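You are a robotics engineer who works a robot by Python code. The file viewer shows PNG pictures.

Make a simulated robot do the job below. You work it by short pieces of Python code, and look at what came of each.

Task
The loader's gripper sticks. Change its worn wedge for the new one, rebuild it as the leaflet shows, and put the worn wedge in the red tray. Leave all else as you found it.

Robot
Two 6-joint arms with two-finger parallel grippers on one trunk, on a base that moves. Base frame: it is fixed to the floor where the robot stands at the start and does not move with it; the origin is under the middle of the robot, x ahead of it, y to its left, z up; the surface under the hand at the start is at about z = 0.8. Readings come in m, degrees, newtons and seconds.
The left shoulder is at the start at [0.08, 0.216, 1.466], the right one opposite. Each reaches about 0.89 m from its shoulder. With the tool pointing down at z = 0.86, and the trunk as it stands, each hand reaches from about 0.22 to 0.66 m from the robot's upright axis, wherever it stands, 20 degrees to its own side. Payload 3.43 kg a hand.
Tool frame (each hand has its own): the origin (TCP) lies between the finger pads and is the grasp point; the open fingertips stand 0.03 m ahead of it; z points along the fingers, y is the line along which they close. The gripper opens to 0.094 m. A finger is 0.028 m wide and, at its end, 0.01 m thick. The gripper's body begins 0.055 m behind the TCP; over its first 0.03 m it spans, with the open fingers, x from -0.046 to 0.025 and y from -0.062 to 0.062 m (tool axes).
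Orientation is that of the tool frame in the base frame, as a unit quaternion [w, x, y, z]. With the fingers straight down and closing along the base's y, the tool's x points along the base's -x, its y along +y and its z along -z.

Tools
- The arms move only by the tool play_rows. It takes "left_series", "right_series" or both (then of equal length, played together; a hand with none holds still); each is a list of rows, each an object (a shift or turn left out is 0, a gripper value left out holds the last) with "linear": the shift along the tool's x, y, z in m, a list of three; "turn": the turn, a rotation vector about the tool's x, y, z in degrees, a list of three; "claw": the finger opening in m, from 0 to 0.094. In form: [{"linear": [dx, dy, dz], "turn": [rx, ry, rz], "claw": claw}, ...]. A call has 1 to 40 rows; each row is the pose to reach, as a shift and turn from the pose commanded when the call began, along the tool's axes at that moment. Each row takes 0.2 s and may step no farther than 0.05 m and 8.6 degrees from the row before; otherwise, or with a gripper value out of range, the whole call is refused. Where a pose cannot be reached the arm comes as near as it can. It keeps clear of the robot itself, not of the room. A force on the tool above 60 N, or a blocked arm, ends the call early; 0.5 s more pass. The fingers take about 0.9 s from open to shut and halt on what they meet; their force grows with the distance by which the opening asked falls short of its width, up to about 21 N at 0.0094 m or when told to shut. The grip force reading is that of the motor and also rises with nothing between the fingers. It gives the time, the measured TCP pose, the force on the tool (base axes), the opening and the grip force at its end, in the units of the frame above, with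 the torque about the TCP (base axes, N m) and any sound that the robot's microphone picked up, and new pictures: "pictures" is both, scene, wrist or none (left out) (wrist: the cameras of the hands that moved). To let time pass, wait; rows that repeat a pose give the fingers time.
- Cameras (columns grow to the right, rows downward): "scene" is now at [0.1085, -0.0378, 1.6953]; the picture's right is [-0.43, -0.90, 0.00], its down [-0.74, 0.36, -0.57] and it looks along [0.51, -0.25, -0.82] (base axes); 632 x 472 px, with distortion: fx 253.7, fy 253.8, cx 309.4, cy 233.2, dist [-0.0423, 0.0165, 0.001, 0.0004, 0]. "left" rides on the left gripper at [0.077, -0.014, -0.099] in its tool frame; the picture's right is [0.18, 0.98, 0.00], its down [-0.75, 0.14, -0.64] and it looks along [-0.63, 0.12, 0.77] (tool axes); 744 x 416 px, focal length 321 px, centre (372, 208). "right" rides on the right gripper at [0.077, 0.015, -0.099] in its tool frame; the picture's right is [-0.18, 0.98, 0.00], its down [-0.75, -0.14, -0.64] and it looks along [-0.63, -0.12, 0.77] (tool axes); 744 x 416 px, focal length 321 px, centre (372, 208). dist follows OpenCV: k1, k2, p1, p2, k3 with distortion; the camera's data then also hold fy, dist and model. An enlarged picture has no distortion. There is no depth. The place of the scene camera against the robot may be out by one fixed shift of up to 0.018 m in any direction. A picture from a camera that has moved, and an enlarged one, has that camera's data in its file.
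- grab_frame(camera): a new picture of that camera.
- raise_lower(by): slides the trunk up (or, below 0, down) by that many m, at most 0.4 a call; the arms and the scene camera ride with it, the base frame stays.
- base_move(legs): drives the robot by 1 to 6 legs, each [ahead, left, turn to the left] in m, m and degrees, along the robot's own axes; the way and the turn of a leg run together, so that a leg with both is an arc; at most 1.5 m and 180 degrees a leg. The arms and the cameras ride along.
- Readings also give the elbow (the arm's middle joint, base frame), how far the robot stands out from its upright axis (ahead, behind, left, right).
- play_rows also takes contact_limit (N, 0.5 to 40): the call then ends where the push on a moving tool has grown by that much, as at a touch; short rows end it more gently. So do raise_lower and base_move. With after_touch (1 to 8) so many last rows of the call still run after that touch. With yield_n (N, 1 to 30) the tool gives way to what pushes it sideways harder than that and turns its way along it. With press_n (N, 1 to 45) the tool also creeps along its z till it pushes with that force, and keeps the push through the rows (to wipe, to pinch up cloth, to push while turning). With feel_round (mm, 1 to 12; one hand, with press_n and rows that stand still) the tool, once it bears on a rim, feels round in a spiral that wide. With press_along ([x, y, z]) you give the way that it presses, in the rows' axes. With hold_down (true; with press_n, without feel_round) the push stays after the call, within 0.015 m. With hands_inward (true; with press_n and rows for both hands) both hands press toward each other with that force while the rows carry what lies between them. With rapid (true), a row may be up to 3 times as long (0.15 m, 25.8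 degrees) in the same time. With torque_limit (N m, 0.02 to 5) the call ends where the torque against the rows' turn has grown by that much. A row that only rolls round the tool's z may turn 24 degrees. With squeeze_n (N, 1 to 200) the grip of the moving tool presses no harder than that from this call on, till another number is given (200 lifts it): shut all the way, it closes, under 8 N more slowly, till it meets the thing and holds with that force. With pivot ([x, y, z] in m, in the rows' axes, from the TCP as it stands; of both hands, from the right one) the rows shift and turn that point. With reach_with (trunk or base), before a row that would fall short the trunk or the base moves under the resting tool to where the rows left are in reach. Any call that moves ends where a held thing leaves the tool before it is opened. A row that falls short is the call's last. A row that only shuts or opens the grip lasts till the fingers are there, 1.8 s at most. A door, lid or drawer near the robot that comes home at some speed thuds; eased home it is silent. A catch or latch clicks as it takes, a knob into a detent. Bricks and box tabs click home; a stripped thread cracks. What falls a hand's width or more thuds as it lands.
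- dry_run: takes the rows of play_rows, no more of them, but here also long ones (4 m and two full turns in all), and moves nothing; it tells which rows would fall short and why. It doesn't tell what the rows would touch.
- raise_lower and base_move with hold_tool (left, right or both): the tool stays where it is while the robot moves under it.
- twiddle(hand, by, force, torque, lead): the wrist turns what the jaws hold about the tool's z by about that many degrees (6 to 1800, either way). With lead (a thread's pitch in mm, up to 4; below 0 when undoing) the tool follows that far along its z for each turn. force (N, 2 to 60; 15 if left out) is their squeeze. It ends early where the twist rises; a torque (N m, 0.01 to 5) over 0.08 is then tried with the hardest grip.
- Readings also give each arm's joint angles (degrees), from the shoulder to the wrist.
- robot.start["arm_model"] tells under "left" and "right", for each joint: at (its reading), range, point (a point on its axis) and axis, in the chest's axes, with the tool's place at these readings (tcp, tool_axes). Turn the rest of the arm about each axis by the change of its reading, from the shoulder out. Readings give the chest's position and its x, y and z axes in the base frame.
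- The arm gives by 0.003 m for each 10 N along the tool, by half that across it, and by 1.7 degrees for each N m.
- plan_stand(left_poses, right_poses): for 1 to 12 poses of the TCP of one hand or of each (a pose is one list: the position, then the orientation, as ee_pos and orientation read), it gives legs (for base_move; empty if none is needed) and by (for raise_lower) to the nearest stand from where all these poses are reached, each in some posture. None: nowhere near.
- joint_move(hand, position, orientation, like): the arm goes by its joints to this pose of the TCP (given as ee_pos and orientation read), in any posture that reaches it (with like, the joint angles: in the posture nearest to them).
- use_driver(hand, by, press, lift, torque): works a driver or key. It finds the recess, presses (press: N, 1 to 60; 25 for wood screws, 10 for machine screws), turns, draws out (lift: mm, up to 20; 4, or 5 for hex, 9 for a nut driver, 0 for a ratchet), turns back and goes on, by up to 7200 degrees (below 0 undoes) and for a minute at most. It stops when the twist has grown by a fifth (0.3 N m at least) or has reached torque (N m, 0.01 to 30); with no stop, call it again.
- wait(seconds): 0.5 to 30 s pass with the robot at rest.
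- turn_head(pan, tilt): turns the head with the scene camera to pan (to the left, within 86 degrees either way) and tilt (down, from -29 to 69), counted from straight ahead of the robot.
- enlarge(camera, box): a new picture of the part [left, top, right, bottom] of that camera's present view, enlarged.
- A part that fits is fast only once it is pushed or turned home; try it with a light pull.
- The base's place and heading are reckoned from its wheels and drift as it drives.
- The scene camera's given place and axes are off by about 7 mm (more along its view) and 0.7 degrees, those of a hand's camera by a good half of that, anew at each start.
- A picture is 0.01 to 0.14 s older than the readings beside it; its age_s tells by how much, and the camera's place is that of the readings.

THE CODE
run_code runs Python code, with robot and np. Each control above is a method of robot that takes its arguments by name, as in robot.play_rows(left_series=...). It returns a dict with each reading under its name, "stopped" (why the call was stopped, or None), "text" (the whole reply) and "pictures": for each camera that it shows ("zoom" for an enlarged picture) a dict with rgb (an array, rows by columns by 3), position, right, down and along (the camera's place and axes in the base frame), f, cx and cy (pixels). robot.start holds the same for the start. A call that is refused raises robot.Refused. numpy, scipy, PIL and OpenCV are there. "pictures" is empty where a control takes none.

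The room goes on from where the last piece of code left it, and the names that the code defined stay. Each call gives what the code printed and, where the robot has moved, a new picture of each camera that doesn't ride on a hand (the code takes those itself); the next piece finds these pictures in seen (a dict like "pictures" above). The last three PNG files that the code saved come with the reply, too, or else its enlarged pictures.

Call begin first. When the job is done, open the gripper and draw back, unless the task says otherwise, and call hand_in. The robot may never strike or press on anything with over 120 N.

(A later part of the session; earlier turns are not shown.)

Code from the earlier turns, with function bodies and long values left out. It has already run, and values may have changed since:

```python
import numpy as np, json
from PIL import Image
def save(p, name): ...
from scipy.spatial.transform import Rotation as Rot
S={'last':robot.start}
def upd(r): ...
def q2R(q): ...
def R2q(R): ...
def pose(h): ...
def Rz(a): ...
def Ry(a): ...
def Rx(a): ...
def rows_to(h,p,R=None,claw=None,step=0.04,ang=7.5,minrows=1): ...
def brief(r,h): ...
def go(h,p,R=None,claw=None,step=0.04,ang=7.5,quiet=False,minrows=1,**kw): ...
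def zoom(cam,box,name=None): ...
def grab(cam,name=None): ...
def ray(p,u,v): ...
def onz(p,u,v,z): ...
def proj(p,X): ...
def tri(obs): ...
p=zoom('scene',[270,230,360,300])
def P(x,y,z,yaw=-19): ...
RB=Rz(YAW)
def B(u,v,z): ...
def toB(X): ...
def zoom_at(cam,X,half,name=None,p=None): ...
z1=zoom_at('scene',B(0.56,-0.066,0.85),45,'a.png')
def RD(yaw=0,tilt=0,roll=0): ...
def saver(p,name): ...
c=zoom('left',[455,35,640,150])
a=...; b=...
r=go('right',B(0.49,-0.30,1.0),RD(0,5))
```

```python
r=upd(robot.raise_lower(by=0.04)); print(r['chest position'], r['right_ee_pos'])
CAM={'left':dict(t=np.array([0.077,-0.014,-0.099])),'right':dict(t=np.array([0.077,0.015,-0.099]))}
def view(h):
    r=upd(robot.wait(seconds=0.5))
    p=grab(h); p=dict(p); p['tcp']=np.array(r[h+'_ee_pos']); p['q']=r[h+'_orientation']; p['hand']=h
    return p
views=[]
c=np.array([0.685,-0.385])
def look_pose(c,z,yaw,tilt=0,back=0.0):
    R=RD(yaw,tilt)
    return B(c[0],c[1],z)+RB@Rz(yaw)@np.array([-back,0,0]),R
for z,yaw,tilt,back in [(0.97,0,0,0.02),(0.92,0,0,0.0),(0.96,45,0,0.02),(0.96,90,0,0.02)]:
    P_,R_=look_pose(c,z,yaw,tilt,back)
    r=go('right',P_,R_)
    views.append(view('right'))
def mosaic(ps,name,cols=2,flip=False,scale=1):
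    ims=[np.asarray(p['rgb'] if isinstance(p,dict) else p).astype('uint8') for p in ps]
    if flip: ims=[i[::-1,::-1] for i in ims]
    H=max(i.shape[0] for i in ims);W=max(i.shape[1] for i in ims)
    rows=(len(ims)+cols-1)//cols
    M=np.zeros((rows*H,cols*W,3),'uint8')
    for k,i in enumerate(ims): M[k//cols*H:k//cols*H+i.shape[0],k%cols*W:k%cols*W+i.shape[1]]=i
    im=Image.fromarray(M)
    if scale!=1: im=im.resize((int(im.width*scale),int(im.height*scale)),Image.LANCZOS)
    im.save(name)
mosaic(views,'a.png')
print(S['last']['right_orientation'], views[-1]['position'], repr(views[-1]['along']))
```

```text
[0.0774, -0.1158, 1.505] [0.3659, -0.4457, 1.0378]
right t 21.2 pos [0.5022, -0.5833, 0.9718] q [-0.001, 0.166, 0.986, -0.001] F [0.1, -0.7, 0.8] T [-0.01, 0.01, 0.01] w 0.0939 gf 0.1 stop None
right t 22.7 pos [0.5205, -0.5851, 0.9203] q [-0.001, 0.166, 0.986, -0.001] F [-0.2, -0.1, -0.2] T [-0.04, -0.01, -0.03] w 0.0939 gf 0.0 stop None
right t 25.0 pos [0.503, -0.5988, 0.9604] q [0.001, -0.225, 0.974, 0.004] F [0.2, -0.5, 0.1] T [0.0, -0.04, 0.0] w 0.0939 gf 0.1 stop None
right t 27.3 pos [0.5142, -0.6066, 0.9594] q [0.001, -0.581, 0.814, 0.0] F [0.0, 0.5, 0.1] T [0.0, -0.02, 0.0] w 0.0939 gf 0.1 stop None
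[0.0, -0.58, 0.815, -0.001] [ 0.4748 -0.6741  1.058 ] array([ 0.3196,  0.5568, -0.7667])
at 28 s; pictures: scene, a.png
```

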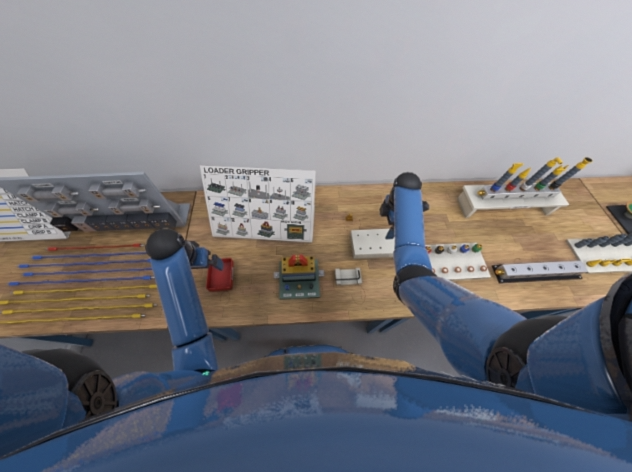

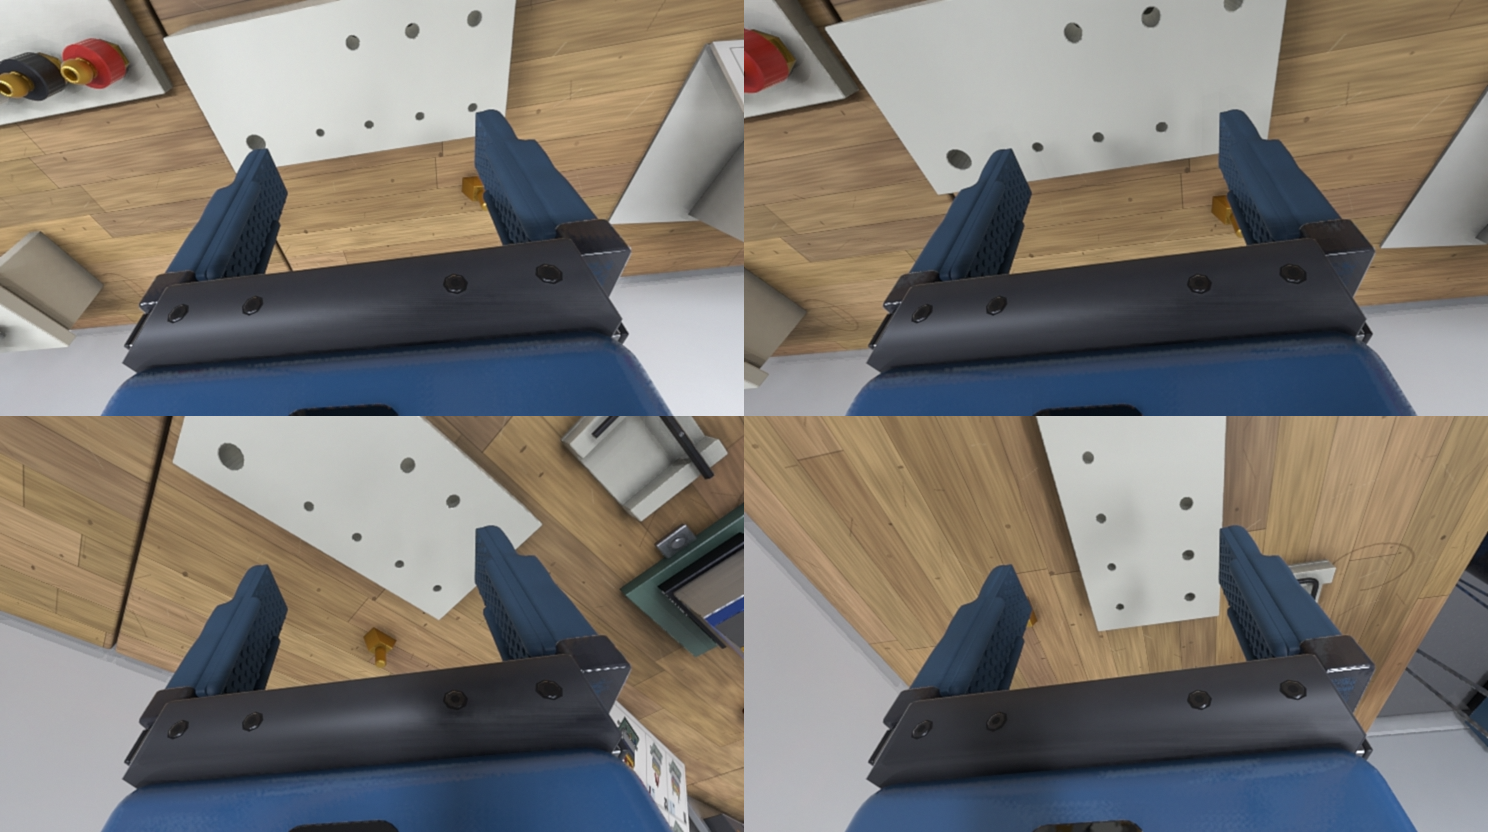

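```python
h0=[(474,18),(412,30),(352,42),(472,107),(419,116),(369,124),(320,132)]
H0=[onz(views[0],u,v,0.835) for u,v in h0]
print(np.round([toB(x) for x in H0],4))
print(toB(tri([(views[0],472,107),(views[2],437,172),(views[3],376,190)])[0]))
c=np.array([0.675,-0.365])
for z,yaw,tilt,back in [(0.95,130,0,0.02),(0.99,60,15,0.04),(0.94,0,20,0.04),(0.96,-45,0,0.025),(0.95,-90,0,0.025),(1.0,-60,-10,-0.01),(1.02,0,0,0.035)]:
    P_,R_=look_pose(c,z,yaw,tilt,back)
    r=go('right',P_,R_)
    views.append(view('right'))
mosaic(views[4:],'a.png',cols=3,scale=0.7)
```

```text
[[ 0.6391 -0.3169  0.835 ]
 [ 0.6385 -0.3566  0.835 ]
 [ 0.6383 -0.3968  0.835 ]
 [ 0.6988 -0.3175  0.835 ]
 [ 0.6986 -0.3576  0.835 ]
 [ 0.698  -0.3969  0.835 ]
 [ 0.6975 -0.4368  0.835 ]]
[ 0.69722536 -0.31828884  0.83681987]
right t 29.3 pos [0.5254, -0.5847, 0.9499] q [0.001, 0.826, -0.563, -0.001] F [1.2, 0.9, -0.5] T [-0.01, -0.02, -0.01] w 0.0939 gf 0.2 stop None
right t 32.3 pos [0.4883, -0.5893, 0.9893] q [0.124, -0.342, 0.931, 0.043] F [0.5, 0.0, 0.1] T [0.01, 0.01, 0.0] w 0.0939 gf 0.0 stop None
right t 34.7 pos [0.4789, -0.5519, 0.9429] q [0.172, 0.164, 0.971, -0.029] F [-0.7, 0.6, 0.9] T [0.0, 0.0, -0.02] w 0.0939 gf 0.2 stop None
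right t 37.0 pos [0.508, -0.5438, 0.9583] q [0.001, 0.534, 0.846, 0.0] F [-0.2, 1.0, -0.3] T [0.02, 0.03, 0.02] w 0.0939 gf 0.1 stop None
right t 39.1 pos [0.5267, -0.5425, 0.9479] q [0.0, 0.817, 0.577, -0.002] F [-0.2, 0.0, -1.1] T [-0.01, -0.01, -0.03] w 0.0939 gf 0.1 stop None
right t 41.1 pos [0.5211, -0.5759, 1.0042] q [-0.068, 0.63, 0.771, 0.057] F [-0.5, 1.0, 0.2] T [-0.01, -0.03, 0.0] w 0.0939 gf 0.0 stop None
right t 43.8 pos [0.4861, -0.5555, 1.017] q [-0.001, 0.167, 0.986, 0.001] F [-0.4, 0.7, 0.2] T [0.04, -0.01, 0.01] w 0.0939 gf 0.1 stop None
at 44 s; pictures: scene, a.png
```

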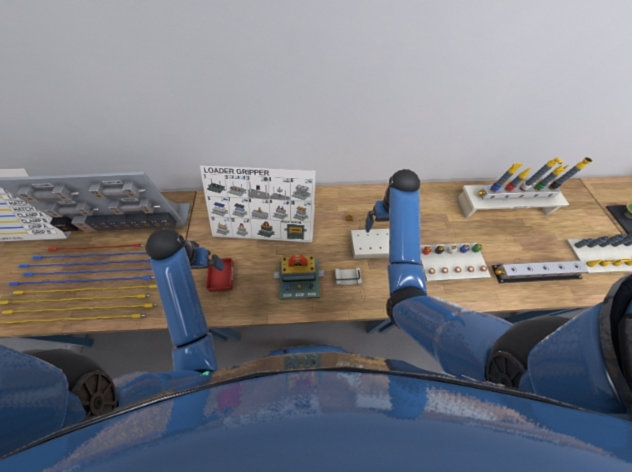

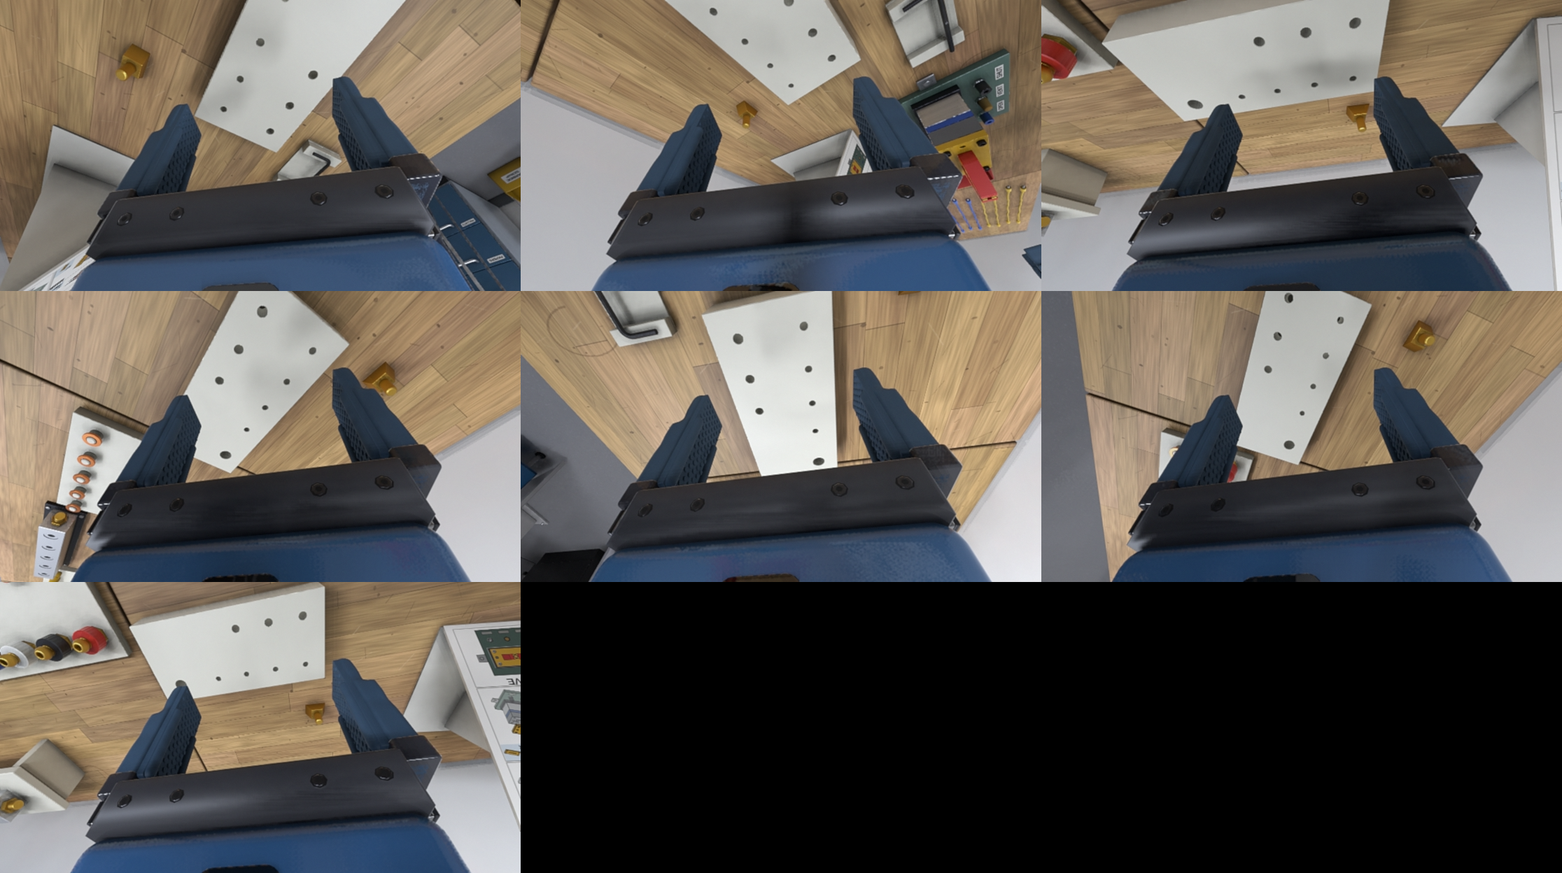

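```python
from scipy.optimize import least_squares
from scipy import ndimage as ndi
def blob(p,uv,rad=16):
    g=np.asarray(p['rgb']).astype(float).mean(2)
    u,v=int(round(uv[0])),int(round(uv[1]))
    if u-rad<0 or v-rad<-6 or u+rad>=g.shape[1] or v+rad>=g.shape[0]: return None
    t=max(0,v-rad)
    w=g[t:v+rad+1,u-rad:u+rad+1]
    bg=np.percentile(w,70)
    if bg<150: return None
    m=w<bg*0.82
    lab,n=ndi.label(m); best=None
    for i in range(1,n+1):
        k=ndi.binary_fill_holes(lab==i)
        ys,xs=np.nonzero(k)
        if len(ys)<12 or ys.min()==0 or xs.min()==0 or ys.max()==w.shape[0]-1 or xs.max()==w.shape[1]-1: continue
        kk=ndi.binary_dilation(k,iterations=2)
        wt=np.clip((bg*0.96-w)/(bg*0.3),0,1)*kk; wt[ndi.binary_erosion(k)]=1
        Y,X=np.mgrid[:w.shape[0],:w.shape[1]]
        c=np.array([(wt*X).sum()/wt.sum()+u-rad,(wt*Y).sum()/wt.sum()+t])
        d=np.linalg.norm(c-uv)
        if best is None or d<best[0]: best=(d,c)
    return None if best is None else best[1]
Hs=[x+np.array([0,0,0.001]) for x in H0]
obs=[]
for i,p_ in enumerate(views):
    for j,X in enumerate(Hs):
        c_=blob(p_,proj(p_,X),18)
        if c_ is not None: obs.append((i,j,c_))
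print(len(obs))
def camR(p): return np.array([p['right'],p['down'],p['along']]).T
def corr(p,x):
    q=dict(p); Rc=camR(p); R2=Rc@Rot.from_rotvec(x[3:6]).as_matrix()
    q['position']=np.array(p['position'])+Rc@x[:3]; q['right'],q['down'],q['along']=R2.T
    return q
def resid(x):
    cs=[corr(v,x) for v in views]
    return np.concatenate([proj(cs[i],x[6+3*j:9+3*j])-c_-0.5 for i,j,c_ in obs])
x0=np.concatenate([np.zeros(6)]+Hs)
sol=least_squares(resid,x0,loss='soft_l1',x_scale=0.001)
print(np.round(sol.x[:3]*1000,2),np.round(np.degrees(sol.x[3:6]),3),np.sqrt(np.mean(resid(sol.x)**2)),np.sqrt(np.mean(resid(x0)**2)))
print(np.round([toB(x) for x in sol.x[6:].reshape(-1,3)],4))
rr=resid(sol.x).reshape(-1,2)
for i in range(len(views)):
    k=[n for n,o in enumerate(obs) if o[0]==i]; print(i,len(k),np.round(rr[k].mean(0),2),np.round(rr[k].std(0),2))
```

```text
71
[-0.87 -2.97 -8.12] [-1.029 -0.22   0.444] 0.5538182063220924 1.4851330490267214
[[ 0.6378 -0.3154  0.8365]
 [ 0.6372 -0.3561  0.8361]
 [ 0.6366 -0.397   0.8358]
 [ 0.6992 -0.3162  0.8364]
 [ 0.6986 -0.357   0.8361]
 [ 0.6981 -0.398   0.836 ]
 [ 0.6971 -0.4388  0.8362]]
0 7 [0.44 0.34] [0.16 0.08]
1 5 [-0.64 -0.82] [0.06 0.21]
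2 6 [0.06 0.82] [0.15 0.23]
3 7 [-0.36 -0.08] [0.14 0.22]
4 6 [0.47 0.4 ] [0.36 0.44]
5 6 [ 0.18 -0.14] [0.18 0.11]
6 7 [-0.54  0.28] [0.35 0.18]
7 7 [ 0.22 -1.3 ] [0.16 0.09]
8 7 [ 0.68 -0.13] [0.22 0.51]
9 6 [-0.27  0.33] [0.11 0.22]
10 7 [-0.36 -0.11] [0.29 0.15]
at 44 s; pictures: none, as the robot has not moved
```

```python
P_,R_=look_pose(c,0.95,0,0,0.02)
r=upd(robot.joint_move(hand='right',position=P_.tolist(),orientation=R2q(R_))); brief(r,'right'); print(P_)
Hs=list(sol.x[6:].reshape(-1,3)); X1=sol.x[:6].copy()
tv=[]
for k in range(8):
    d=[[0.005,0,0],[0,0.005,0],[0,0,0.005],[0,-0.005,0]][k%4]
    r=upd(robot.play_rows(right_series=[{'linear':d},{'linear':d},{'linear':[0,0,0]},{'linear':[0,0,0]}]))
    v=view('right'); tv.append(v)
    cs=[blob(v,proj(corr(v,X1),X)) for X in Hs[1:6]]
    print(np.round((v['tcp']-P_)*1000,2),np.round(np.degrees(Rot.from_matrix(camR(v)@camR(tv[0]).T).as_rotvec()),3),np.round(np.mean([x for x in cs if x is not None],0),2),sum(x is not None for x in cs))
```

```text
right t 45.4 pos [0.5005, -0.5599, 0.9509] q [-0.001, 0.167, 0.986, 0.001] F [0.0, 0.9, 0.0] T [0.01, 0.02, 0.01] w 0.0939 gf 0.1 stop None
[ 0.499507   -0.55923408  0.95      ]
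[-0.11  0.83 -0.7 ] [ 0. -0. -0.] [376.83 116.94] 5
[ 0.39  0.13 -1.1 ] [-0.007 -0.012  0.005] [376.83 116.76] 5
[0.09 0.33 0.  ] [ 0.039 -0.037  0.095] [377.09 116.7 ] 5
[-1.11  0.23 -1.  ] [ 0.033 -0.035  0.095] [377.06 117.31] 5
[-0.21  0.03  0.4 ] [ 0.031 -0.041  0.096] [377.14 117.2 ] 5
[-1.11  1.03 -0.7 ] [0.028 0.002 0.052] [376.5  117.94] 5
[-1.51  1.13 -0.4 ] [0.03  0.002 0.048] [376.67 118.25] 5
[ 0.99 -1.67  0.8 ] [-0.021 -0.061  0.028] [378.33 116.14] 5
at 58 s; pictures: scene
```

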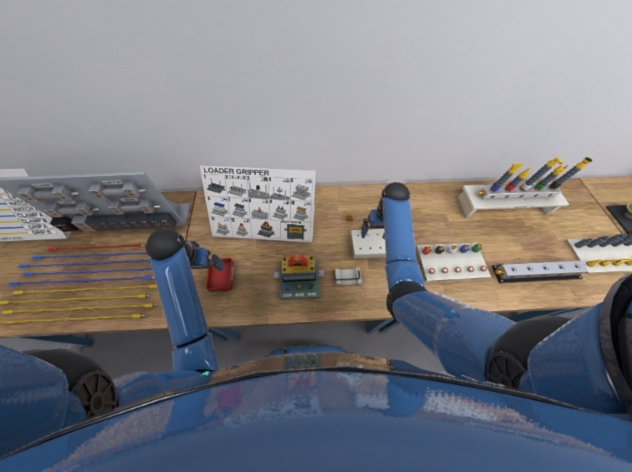

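```python
for v in tv:
    cv=corr(v,X1)
    o=[(X,blob(v,proj(cv,X))) for X in Hs]; o=[(X,c_) for X,c_ in o if c_ is not None]
    def f(d):
        q=dict(cv); q['position']=cv['position']+d
        return np.concatenate([proj(q,X)-c_-0.5 for X,c_ in o])
    s=least_squares(f,np.zeros(3),x_scale=0.001)
    print(len(o),'read',np.round((v['tcp']-P_)*1000,2),'err',np.round(s.x*1000,2),'true',np.round((v['tcp']+s.x-P_)*1000,2),np.round(np.std(s.fun),2))
r=robot.wait(seconds=0.5); print(r['text'])
r=robot.wait(seconds=0.5); print(r['right_ee_pos'],r['right_joint angles'],r['chest position'])
```

```text
7 read [-0.11  0.83 -0.7 ] err [ 0.87 -0.02 -0.81] true [ 0.77  0.81 -1.51] 0.18
7 read [ 0.39  0.13 -1.1 ] err [ 0.92 -0.03 -0.73] true [ 1.31  0.1  -1.83] 0.18
7 read [0.09 0.33 0.  ] err [ 0.51 -0.03 -1.99] true [ 0.6   0.3  -1.99] 0.19
7 read [-1.11  0.23 -1.  ] err [ 0.61 -0.06 -1.99] true [-0.5   0.18 -2.99] 0.13
7 read [-0.21  0.03  0.4 ] err [ 0.49  0.   -1.97] true [ 0.28  0.04 -1.57] 0.15
7 read [-1.11  1.03 -0.7 ] err [ 0.27  1.08 -0.4 ] true [-0.84  2.11 -1.1 ] 0.19
7 read [-1.51  1.13 -0.4 ] err [ 0.18  1.05 -0.4 ] true [-1.32  2.18 -0.8 ] 0.19
7 read [ 0.99 -1.67  0.8 ] err [-0.21  0.55 -0.82] true [ 0.78 -1.12 -0.02] 0.18
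clock: 58.4
left_ee_pos: [0.5635, 0.0355, 1.0317]
left_orientation: [0.085, 0.165, 0.983, -0.015]
left_wrist_force: [0.0, -0.2, -0.2]
left_mean force: [0.34, 0.04, 0.26]
left_ft_torque: [0.01, 0.0, 0.0]
left_gripper_width: 0.0936
left_gripper_force: 0.2
left_joint angles: [16.1, -5.3, 0.0, 118.9, 2.9, -104.1, -15.4]
left_elbow: [0.2248, 0.062, 1.1387]
right_ee_pos: [0.5005, -0.5609, 0.9508]
right_orientation: [-0.001, 0.167, 0.986, 0.0]
right_wrist_force: [-1.3, 0.4, -0.1]
right_mean force: [0.33, 0.31, 0.18]
right_ft_torque: [-0.03, -0.01, 0.03]
right_gripper_width: 0.0939
right_gripper_force: 0.1
right_joint angles: [8.2, 18.6, 0.0, 74.8, 0.0, -93.5, -7.8]
right_elbow: [0.2148, -0.4131, 1.1708]
trunk travel left (down, up): [-0.837, 0.003]
robot x, y, heading: [0.077, -0.1167, -19.0]
stands out: [0.591, 0.406, 0.37, 0.346]
chest position: [0.0771, -0.115, 1.5052]
chest axes: [[0.9458, -0.3246, -0.0002], [0.3246, 0.9458, 0.0], [0.0002, -0.0001, 1.0]]
head pan, tilt: [-3.0, 59.9]
[0.5006, -0.5608, 0.9509] [8.2, 18.6, 0.0, 74.8, 0.0, -93.5, -7.8] [0.0771, -0.1149, 1.5052]
at 59 s; pictures: scene
```

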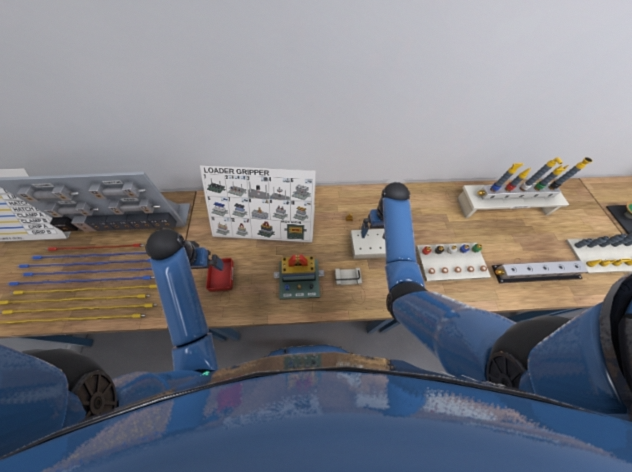

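```python
for (u,v_,z,yaw,tilt) in [(0.62,-0.28,1.03,0,0),(0.62,-0.46,1.03,0,0),(0.67,-0.37,0.895,0,0),(0.66,-0.33,0.90,90,0),(0.72,-0.42,1.03,90,0),(0.62,-0.40,1.03,90,0),(0.67,-0.36,0.92,30,-12)]:
    r=go('right',B(u,v_,z),RD(yaw,tilt),quiet=True); 
    if 'reach' in r['text']: print('short',u,v_,z)
    views.append(view('right'))
views+= [tv[0],tv[2],tv[5],tv[7]]
def collect(views,Hs,X1):
    obs=[]
    for i,p_ in enumerate(views):
        cp=corr(p_,X1)
        for j,X in enumerate(Hs):
            uv=proj(cp,X); c_=blob(p_,uv,18)
            if c_ is not None and np.linalg.norm(c_-uv)<6: obs.append((i,j,c_))
    return obs
obs=collect(views,Hs,X1); print(len(obs))
def perturb(p,e):
    q=dict(p); R=Rot.from_rotvec(e[3:]).as_matrix()
    q['position']=p['tcp']+e[:3]+R@(p['position']-p['tcp'])
    q['right'],q['down'],q['along']=(R@camR(p)).T
    return q
def bundle(views,obs,Hs,grid=False,ff=False):
    n=len(views); m=len(Hs)
    def res(x):
        H=x[7:7+3*m].reshape(-1,3); E=x[7+3*m:].reshape(-1,6)
        cs=[perturb(corr(v,x),E[i]) for i,v in enumerate(views)]
        if ff:
            for q in cs: q['f']=q['f']*(1+x[6])
        out=[(proj(cs[i],H[j])-c_-0.5)/0.15 for i,j,c_ in obs]
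        out+=[(E[:,:3]/0.0005).ravel(),(E[:,3:]/np.radians(0.06)).ravel(),x[:3]/0.004,x[3:6]/np.radians(0.5),[x[6]/0.02]]
        if grid: out.append([(np.linalg.norm(H[3]-H[6])-0.12)/0.00005])
        return np.concatenate(out)
    s=least_squares(res,np.concatenate([np.zeros(7)]+list(Hs)+[np.zeros(6*n)]),loss='soft_l1',f_scale=2,x_scale=0.001)
    cov=np.linalg.inv(s.jac.T@s.jac); sd=np.sqrt(np.diag(cov))
    E=s.x[7+3*m:].reshape(-1,6)
    print('t',np.round(s.x[:3]*1000,2),'+-',np.round(sd[:3]*1000,2),'r',np.round(np.degrees(s.x[3:6]),3),np.round(np.degrees(sd[3:6]),3),'f',round(s.x[6],4),round(sd[6],4),'pix',np.round(np.std(s.fun[:2*len(obs)])*0.15,3),'E',np.round(E[:,:3].std(0)*1000,2),np.round(np.degrees(E[:,3:].std(0)),3),'cost',round(s.cost,1))
    print(np.round([toB(x) for x in s.x[7:7+3*m].reshape(-1,3)],4))
    return s
s1=bundle(views,obs,Hs); s2=bundle(views,obs,Hs,ff=True); s3=bundle(views,obs,Hs,grid=True)
```

```text
141
t [ 0.35  0.93 -4.43] +- [0.38 0.77 0.97] r [-0.39  -0.281 -0.139] [0.062 0.107 0.13 ] f 0.0 0.02 pix 0.086 E [0.5  0.42 0.6 ] [0.016 0.018 0.031] cost 73.3
[[ 0.6388 -0.3169  0.8399]
 [ 0.6385 -0.3568  0.84  ]
 [ 0.6381 -0.3967  0.8399]
 [ 0.6987 -0.3174  0.8401]
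 [ 0.6984 -0.3573  0.8401]
 [ 0.6981 -0.3972  0.8401]
 [ 0.6977 -0.4371  0.84  ]]
t [ 0.34  0.94 -4.49] +- [0.38 0.77 0.99] r [-0.38  -0.28  -0.137] [0.069 0.107 0.13 ] f 0.0007 0.0021 pix 0.086 E [0.5  0.42 0.6 ] [0.016 0.018 0.031] cost 73.3
[[ 0.6388 -0.3169  0.8399]
 [ 0.6385 -0.3568  0.84  ]
 [ 0.6381 -0.3967  0.8399]
 [ 0.6987 -0.3174  0.8401]
 [ 0.6984 -0.3573  0.8401]
 [ 0.6981 -0.3972  0.8401]
 [ 0.6977 -0.4371  0.84  ]]
t [ 0.34  0.98 -4.79] +- [0.38 0.77 0.85] r [-0.393 -0.281 -0.136] [0.062 0.107 0.131] f 0.0 0.02 pix 0.086 E [0.5  0.41 0.62] [0.016 0.018 0.031] cost 73.6
[[ 0.6387 -0.3168  0.8398]
 [ 0.6384 -0.3568  0.8399]
 [ 0.6381 -0.3968  0.8398]
 [ 0.6988 -0.3173  0.84  ]
 [ 0.6984 -0.3573  0.84  ]
 [ 0.6981 -0.3973  0.84  ]
 [ 0.6978 -0.4373  0.8399]]
at 76 s; pictures: scene
```

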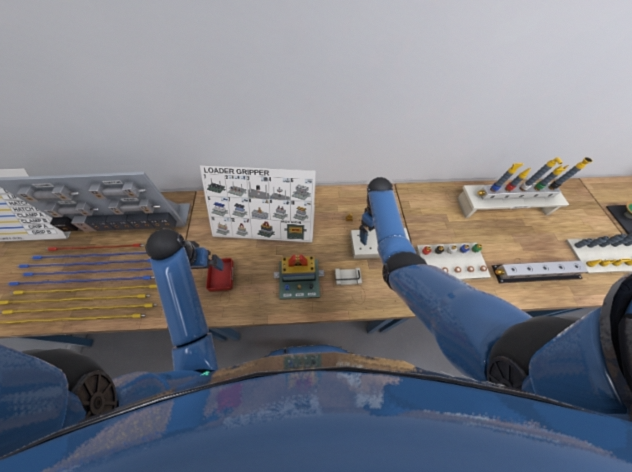

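```python
XC={'right':s3.x[:6].copy(),'left':np.zeros(6)}
HOLES=s3.x[7:28].reshape(-1,3).copy()
def cview(h,wait=True):
    if wait: upd(robot.wait(seconds=0.5))
    r=S['last']
    p=dict(grab(h)); p['tcp']=np.array(r[h+'_ee_pos']); p['hand']=h
    return corr(p,XC[h])
def czoom(h,box):
    p=dict(zoom(h,box)); p['tcp']=np.array(S['last'][h+'_ee_pos']); p['hand']=h
    return corr(p,XC[h])
def czoom_at(h,X,half,p=None):
    if p is None: p=cview(h,False)
    c=proj(p,X); H,W=p['rgb'].shape[:2]
    hw=half; hh=half*H/W
    l=max(0,min(W-2*hw,c[0]-hw)); t=max(0,min(H-2*hh,c[1]-hh))
    return czoom(h,[round(l),round(t),round(l+2*hw),round(t+2*hh)])
r=go('right',B(0.62,-0.34,1.02),RD(0,0))
uv_=[];uz=[]
cu=np.array([0.565,-0.066])
for z,yaw,tilt,back in [(1.02,0,0,0.02),(1.02,90,0,0.02),(1.02,-70,0,0.02)]:
    P_,R_=look_pose(cu,z,yaw,tilt,back)
    r=go('right',P_,R_)
    v=cview('right'); uv_.append(v); uz.append(czoom_at('right',B(0.565,-0.066,0.925),160,v))
for i,n in enumerate('abc'): save(uz[i],n+'.png')
```

```text
right t 77.3 pos [0.4729, -0.5235, 1.0201] q [0.0, 0.169, 0.986, -0.002] F [-0.1, 0.6, -0.2] T [0.02, 0.0, 0.02] w 0.0939 gf 0.0 stop None
right t 79.9 pos [0.496, -0.2403, 1.021] q [0.002, 0.164, 0.986, 0.0] F [-0.2, -0.2, -0.1] T [-0.01, 0.01, 0.02] w 0.0939 gf 0.0 stop None
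right t 83.2 pos [0.5061, -0.2673, 1.0194] q [-0.001, -0.581, 0.814, 0.004] F [0.1, 0.6, -0.6] T [0.0, -0.01, -0.02] w 0.0939 gf 0.1 stop None
right t 88.6 pos [0.5125, -0.2262, 1.0202] q [0.003, 0.702, 0.712, 0.0] F [0.0, 1.0, 0.1] T [-0.01, 0.02, 0.02] w 0.0939 gf 0.1 stop None
at 89 s; pictures: scene, a.png, b.png, c.png
```

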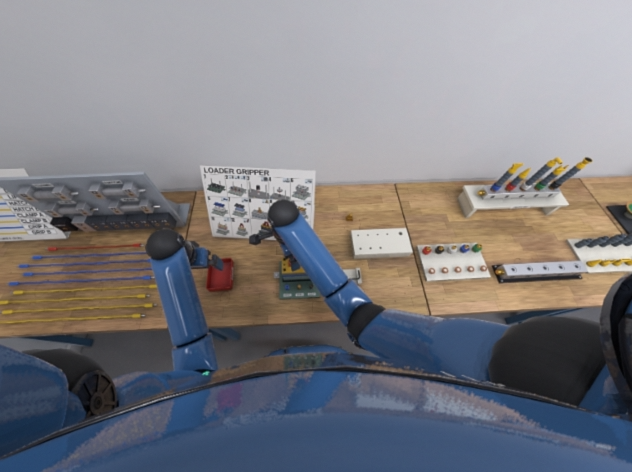

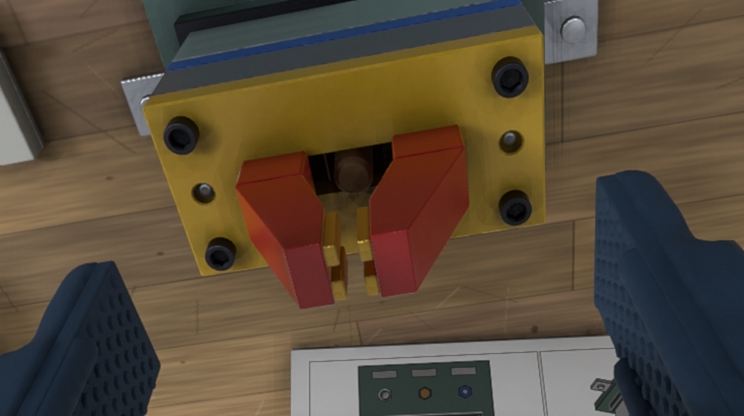

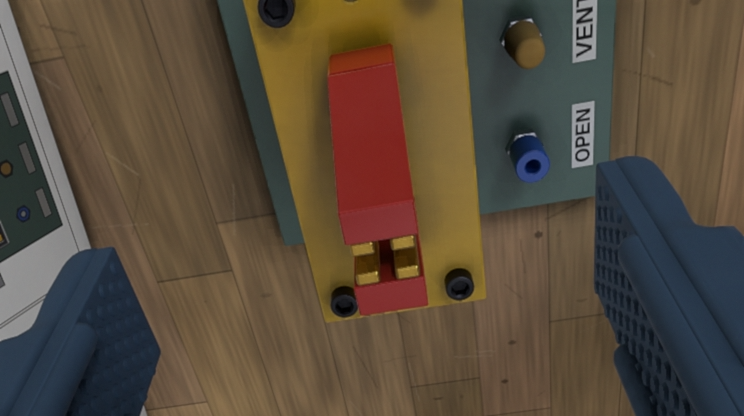

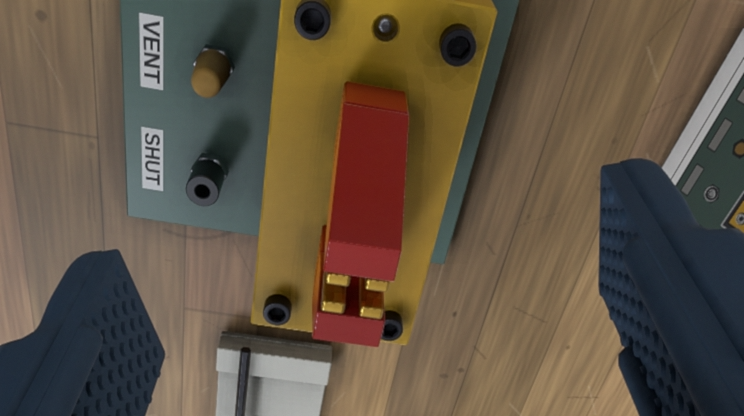

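```python
a,b,c_=uz
F={'sFR':[(a,181,135),(c_,277,310)],'sFL':[(a,510,76),(b,459,284),(c_,312,19)],'sBR':[(a,220,255),(b,276,8),(c_,391,326)],'sBL':[(a,515,208),(b,343,302),(c_,458,45)],
'cFR':[(a,145,104),(c_,251,324)],'cFL':[(a,543,33),(b,486,298)],'cBL':[(a,546,222),(b,326,322),(c_,496,8)],'cBR':[(a,201,276),(c_,407,345)],
'dowL':[(a,511,141),(c_,385,27)],
'Rtop_out_front':[(a,284,249),(b,413,200),(c_,314,340)],'Rtop_in_back':[(a,334,303),(b,345,244),(c_,385,320)],
'Ltop_in_front':[(a,371,235),(b,424,277),(c_,325,272)],'Ltop_out_back':[(a,416,291),(b,360,315),(c_,401,250)],
'Rsh_front':[(a,236,184),(b,394,62)],'Rbot_front':[(a,244,161),(b,391,44)],'Lsh_front':[(a,465,146),(c_,342,102)],'Lbot_front':[(a,458,125),(c_,345,82)]}
for k,o in F.items():
    X,res=tri(o); print(k,np.round(toB(X),4),res)
print('stem',toB(onz(a,353,177,0.917)),toB(onz(a,353,177,0.91)))
```

```text
sFR [ 0.5404 -0.1184  0.9084] [0. 0.]
sFL [ 0.5415 -0.0232  0.9067] [0.0003 0.0007 0.0006]
sBR [ 0.5812 -0.1192  0.9076] [0.0002 0.0003 0.0001]
sBL [ 0.582  -0.0234  0.9065] [0.0002 0.0006 0.0005]
cFR [ 0.5312 -0.1269  0.9063] [0.0007 0.0007]
cFL [ 0.5332 -0.0127  0.9021] [0. 0.]
cBL [ 0.5904 -0.0134  0.9027] [0.0003 0.0004 0.0005]
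cBR [ 0.5891 -0.1289  0.9045] [0.0001 0.0001]
dowL [ 0.5611 -0.023   0.904 ] [0.0002 0.0002]
Rtop_out_front [ 0.5525 -0.0862  0.9651] [0.0005 0.0004 0.0004]
Rtop_in_back [ 0.5701 -0.0775  0.9642] [0.0003 0.0004 0.0004]
Ltop_in_front [ 0.5526 -0.0651  0.9649] [0.0005 0.0004 0.0004]
Ltop_out_back [ 0.5702 -0.0564  0.9642] [0.0003 0.0005 0.0005]
Rsh_front [ 0.5527 -0.1037  0.9209] [0. 0.]
Rbot_front [ 0.5529 -0.1035  0.9042] [0. 0.]
Lsh_front [ 0.5518 -0.038   0.9241] [0.0002 0.0002]
Lbot_front [ 0.5523 -0.0383  0.907 ] [0.0002 0.0002]
stem [ 0.55828219 -0.07051108  0.917     ] [ 0.56131095 -0.07114661  0.91      ]
at 89 s; pictures: none, as the robot has not moved
```

```python
UC_w=B(0.5613,-0.0711,0)
YAW=-19.58; RB=Rz(YAW)
print(toB(UC_w)); print(np.round([toB(x) for x in HOLES],4))
r=go('right',B(0.56,-0.24,1.02),RD(0))
kz=[]
ck=np.array([0.565,-0.24])
for z,yaw,tilt,back in [(0.93,0,0,0.02),(0.90,50,0,0.0),(0.92,-5,25,0.05)]:
    P_,R_=look_pose(ck,z,yaw,tilt,back)
    r=go('right',P_,R_)
    v=cview('right'); kz.append(czoom_at('right',B(0.565,-0.24,0.815),160,v))
for i,n in enumerate('abc'): save(kz[i],n+'.png')
```

```text
[ 0.56187594 -0.06639522  0.        ]
[[ 0.6414 -0.3114  0.8398]
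 [ 0.6414 -0.3514  0.8399]
 [ 0.6414 -0.3914  0.8398]
 [ 0.7014 -0.3114  0.84  ]
 [ 0.7014 -0.3514  0.84  ]
 [ 0.7014 -0.3914  0.84  ]
 [ 0.7014 -0.4314  0.8399]]
right t 91.7 pos [0.4464, -0.4146, 1.0204] q [-0.003, 0.171, 0.985, 0.002] F [0.1, 0.0, 0.6] T [0.01, 0.02, 0.01] w 0.0939 gf 0.0 stop None
right t 92.8 pos [0.4333, -0.4085, 0.9283] q [0.001, 0.171, 0.985, 0.001] F [0.3, -0.4, -0.4] T [0.02, -0.03, -0.01] w 0.0939 gf 0.1 stop None
right t 95.2 pos [0.4523, -0.4155, 0.9015] q [0.001, -0.264, 0.964, -0.001] F [-0.3, 0.0, 0.5] T [0.01, -0.02, 0.03] w 0.0939 gf 0.1 stop None
right t 98.0 pos [0.4046, -0.3943, 0.923] q [0.213, 0.207, 0.954, -0.046] F [1.1, -0.5, 0.1] T [0.02, 0.01, 0.03] w 0.0939 gf 0.0 stop None
at 98 s; pictures: scene, a.png, b.png, c.png
```

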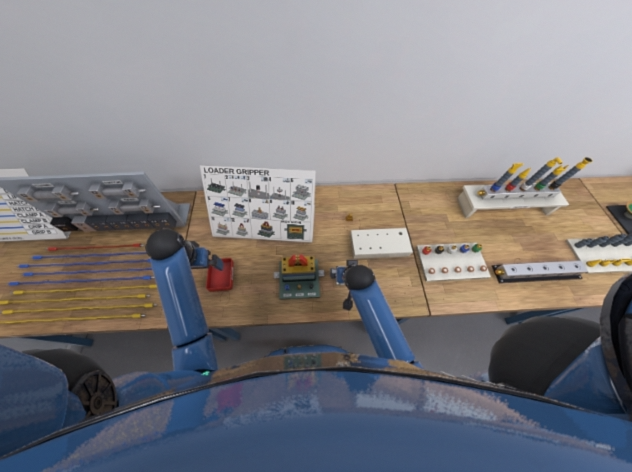

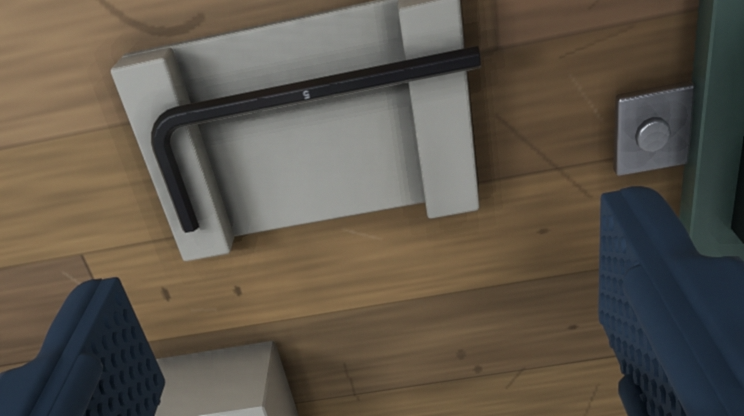

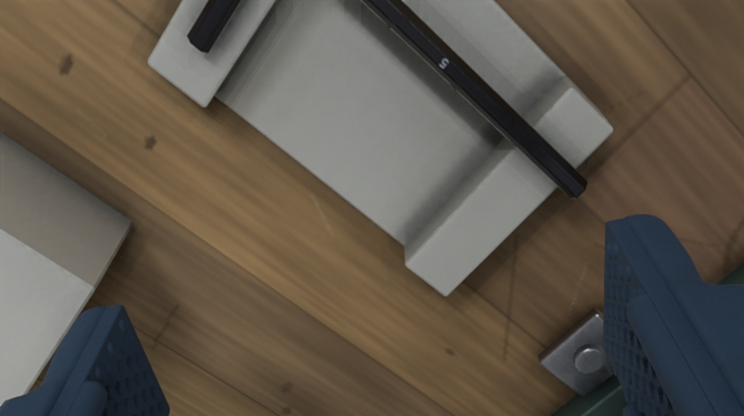

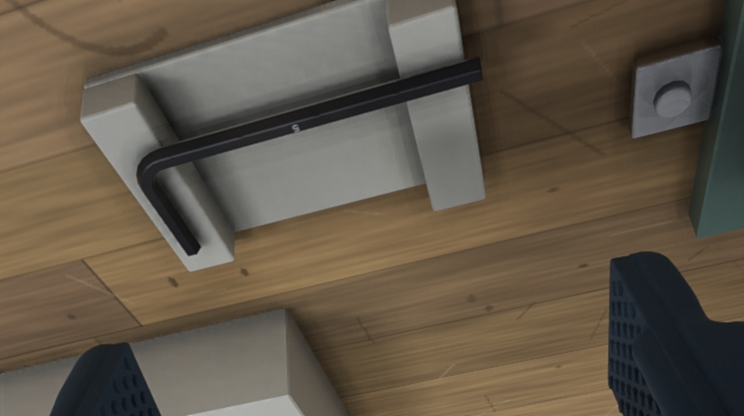

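```python
a,b,c_=kz
F={'tip':[(a,479,58),(b,580,189),(c_,480,70)],'short':[(a,191,228),(b,199,44),(c_,194,250)],'mark':[(a,306,95),(b,444,63),(c_,296,128)],
'bend':[(a,163,122),(c_,148,167)],
'railL_far_out':[(a,479,209),(b,446,296),(c_,485,198)],'railL_far_in':[(a,428,218),(b,405,264),(c_,433,210)],'railR_far_out':[(a,184,261),(b,148,63),(c_,190,271)],'railR_far_in':[(a,229,253),(b,204,107),(c_,234,261)],
'railR_near_out':[(a,111,69),(c_,81,120)],'floor_far_L':[(a,423,203),(b,405,246),(c_,425,184)],'floor_far_R':[(a,234,236),(b,216,98),(c_,235,231)],'bolt':[(a,652,134),(b,590,359),(c_,674,99)],'blockcorner_bot':[(a,274,341),(b,132,223),(c_,288,309)]}
for k,o in F.items():
    X,res=tri(o); print(k,np.round(toB(X),4),res)
```

```text
tip [ 0.5265 -0.2038  0.8188] [0.0003 0.0002 0.0004]
short [ 0.5593 -0.2957  0.819 ] [0.0005 0.0002 0.0006]
mark [ 0.5267 -0.251   0.8208] [0.0005 0.     0.0004]
bend [ 0.5267 -0.2924  0.8199] [0.0004 0.0004]
railL_far_out [ 0.5716 -0.2072  0.815 ] [0.0003 0.0001 0.0004]
railL_far_in [ 0.5716 -0.223   0.8148] [0.0004 0.0001 0.0004]
railR_far_out [ 0.5715 -0.3031  0.8152] [0.0005 0.0001 0.0004]
railR_far_in [ 0.5714 -0.2878  0.8156] [0.0004 0.0001 0.0005]
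railR_near_out [ 0.5116 -0.3027  0.8159] [0.0004 0.0004]
floor_far_L [ 0.5705 -0.2238  0.8054] [0.0005 0.0006 0.0004]
floor_far_R [ 0.5713 -0.2871  0.8039] [0.001  0.0008 0.0005]
bolt [ 0.5617 -0.1526  0.806 ] [0.0008 0.0002 0.0007]
blockcorner_bot [ 0.6175 -0.2865  0.8005] [0.0006 0.0003 0.0009]
at 98 s; pictures: none, as the robot has not moved
```

```python
from PIL import ImageDraw
UC=np.array([0.5619,-0.0664])
def U(du,dv,z): return B(UC[0]+du,UC[1]+dv,z)
# nominal camera mounts in tool frame
def mount(h):
    sg=1 if h=='left' else -1
    p0=robot.start
    return None
NOM={}
def est_mount(h,ps):
    Rs=[];ts=[]
    for p in ps:
        Rt=q2R(p['q']); Rs.append(Rt.T@camR(p)); ts.append(Rt.T@(p['position']-p['tcp']))
    NOM[h]=(Rot.from_matrix(np.array(Rs)).mean().as_matrix(),np.mean(ts,0)); print(np.round(NOM[h][0].T,4),np.round(NOM[h][1],4),np.round(np.std(ts,0),4))
est_mount('right',views)
def tool_of(p):
    # tool pose belonging to a corrected picture
    h=p['hand']; x=XC[h]; Rn,tn=NOM[h]
    Rct=Rn@Rot.from_rotvec(x[3:6]).as_matrix(); tct=tn+Rn@x[:3]
    R=camR(p)@Rct.T; return p['position']-R@tct, R
def intool(p):
    t,R=tool_of(p); q=dict(p); q['position']=R.T@(p['position']-t); q['right'],q['down'],q['along']=(R.T@camR(p)).T; return q
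def overlay(p,lines,name=None,col=(0,255,0),sc=2,pts=(),img=None):
    im=img or Image.fromarray(np.asarray(p['rgb']).astype('uint8')).resize((p['rgb'].shape[1]*sc,p['rgb'].shape[0]*sc),Image.BICUBIC)
    d=ImageDraw.Draw(im)
    for L in lines:
        d.line([tuple(proj(p,X)*sc-0.5) for X in L],fill=col,width=1)
    for X in pts:
        c=proj(p,X)*sc-0.5; d.line([(c[0]-5,c[1]),(c[0]+5,c[1])],fill=col); d.line([(c[0],c[1]-5),(c[0],c[1]+5)],fill=col)
    if name: im.save(name)
    return im
def grip(h,w,n=1,**kw):
    r=upd(robot.play_rows(**{h+'_series':[{'claw':w}]*n},**kw)); brief(r,h); return r
r=go('right',B(0.66,-0.44,0.93),RD(0))
fz=[]
for w in (0.0,0.02):
    grip('right',w,2)
    upd(robot.wait(seconds=0.5))
    z=czoom('right',[242,100,502,290]); fz.append(z)
    w_=S['last']['right_gripper_width']/2
    L=[[[-0.014,s*w_,-0.03],[-0.014,s*w_,0.03],[0.014,s*w_,0.03],[0.014,s*w_,-0.03]] for s in (1,-1)]
    overlay(intool(z),L,'a.png' if w==0 else 'b.png',pts=[[0,0,0],[0,0,0.03]])
print(fz[0]['rgb'].shape)
```

```text
[[-1.845e-01  9.828e-01  5.000e-04]
 [-7.537e-01 -1.412e-01 -6.419e-01]
 [-6.308e-01 -1.188e-01  7.668e-01]] [ 0.0769  0.0144 -0.0994] [0.0007 0.0005 0.001 ]
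right t 100.4 pos [0.4766, -0.6372, 0.9286] q [0.001, 0.172, 0.985, 0.0] F [0.2, 0.3, -0.3] T [0.01, 0.0, 0.0] w 0.0939 gf 0.0 stop None
right t 102.5 pos [0.4767, -0.6371, 0.9286] q [0.0, 0.172, 0.985, 0.0] F [-0.8, 0.6, -0.5] T [-0.04, 0.0, -0.02] w 0.0001 gf 16.3 stop None
right t 104.0 pos [0.477, -0.6373, 0.9283] q [0.0, 0.172, 0.985, 0.0] F [-0.1, -0.2, 0.0] T [-0.01, 0.0, 0.0] w 0.0202 gf 0.1 stop None
(416, 744, 3)
at 105 s; pictures: scene, a.png, b.png
```

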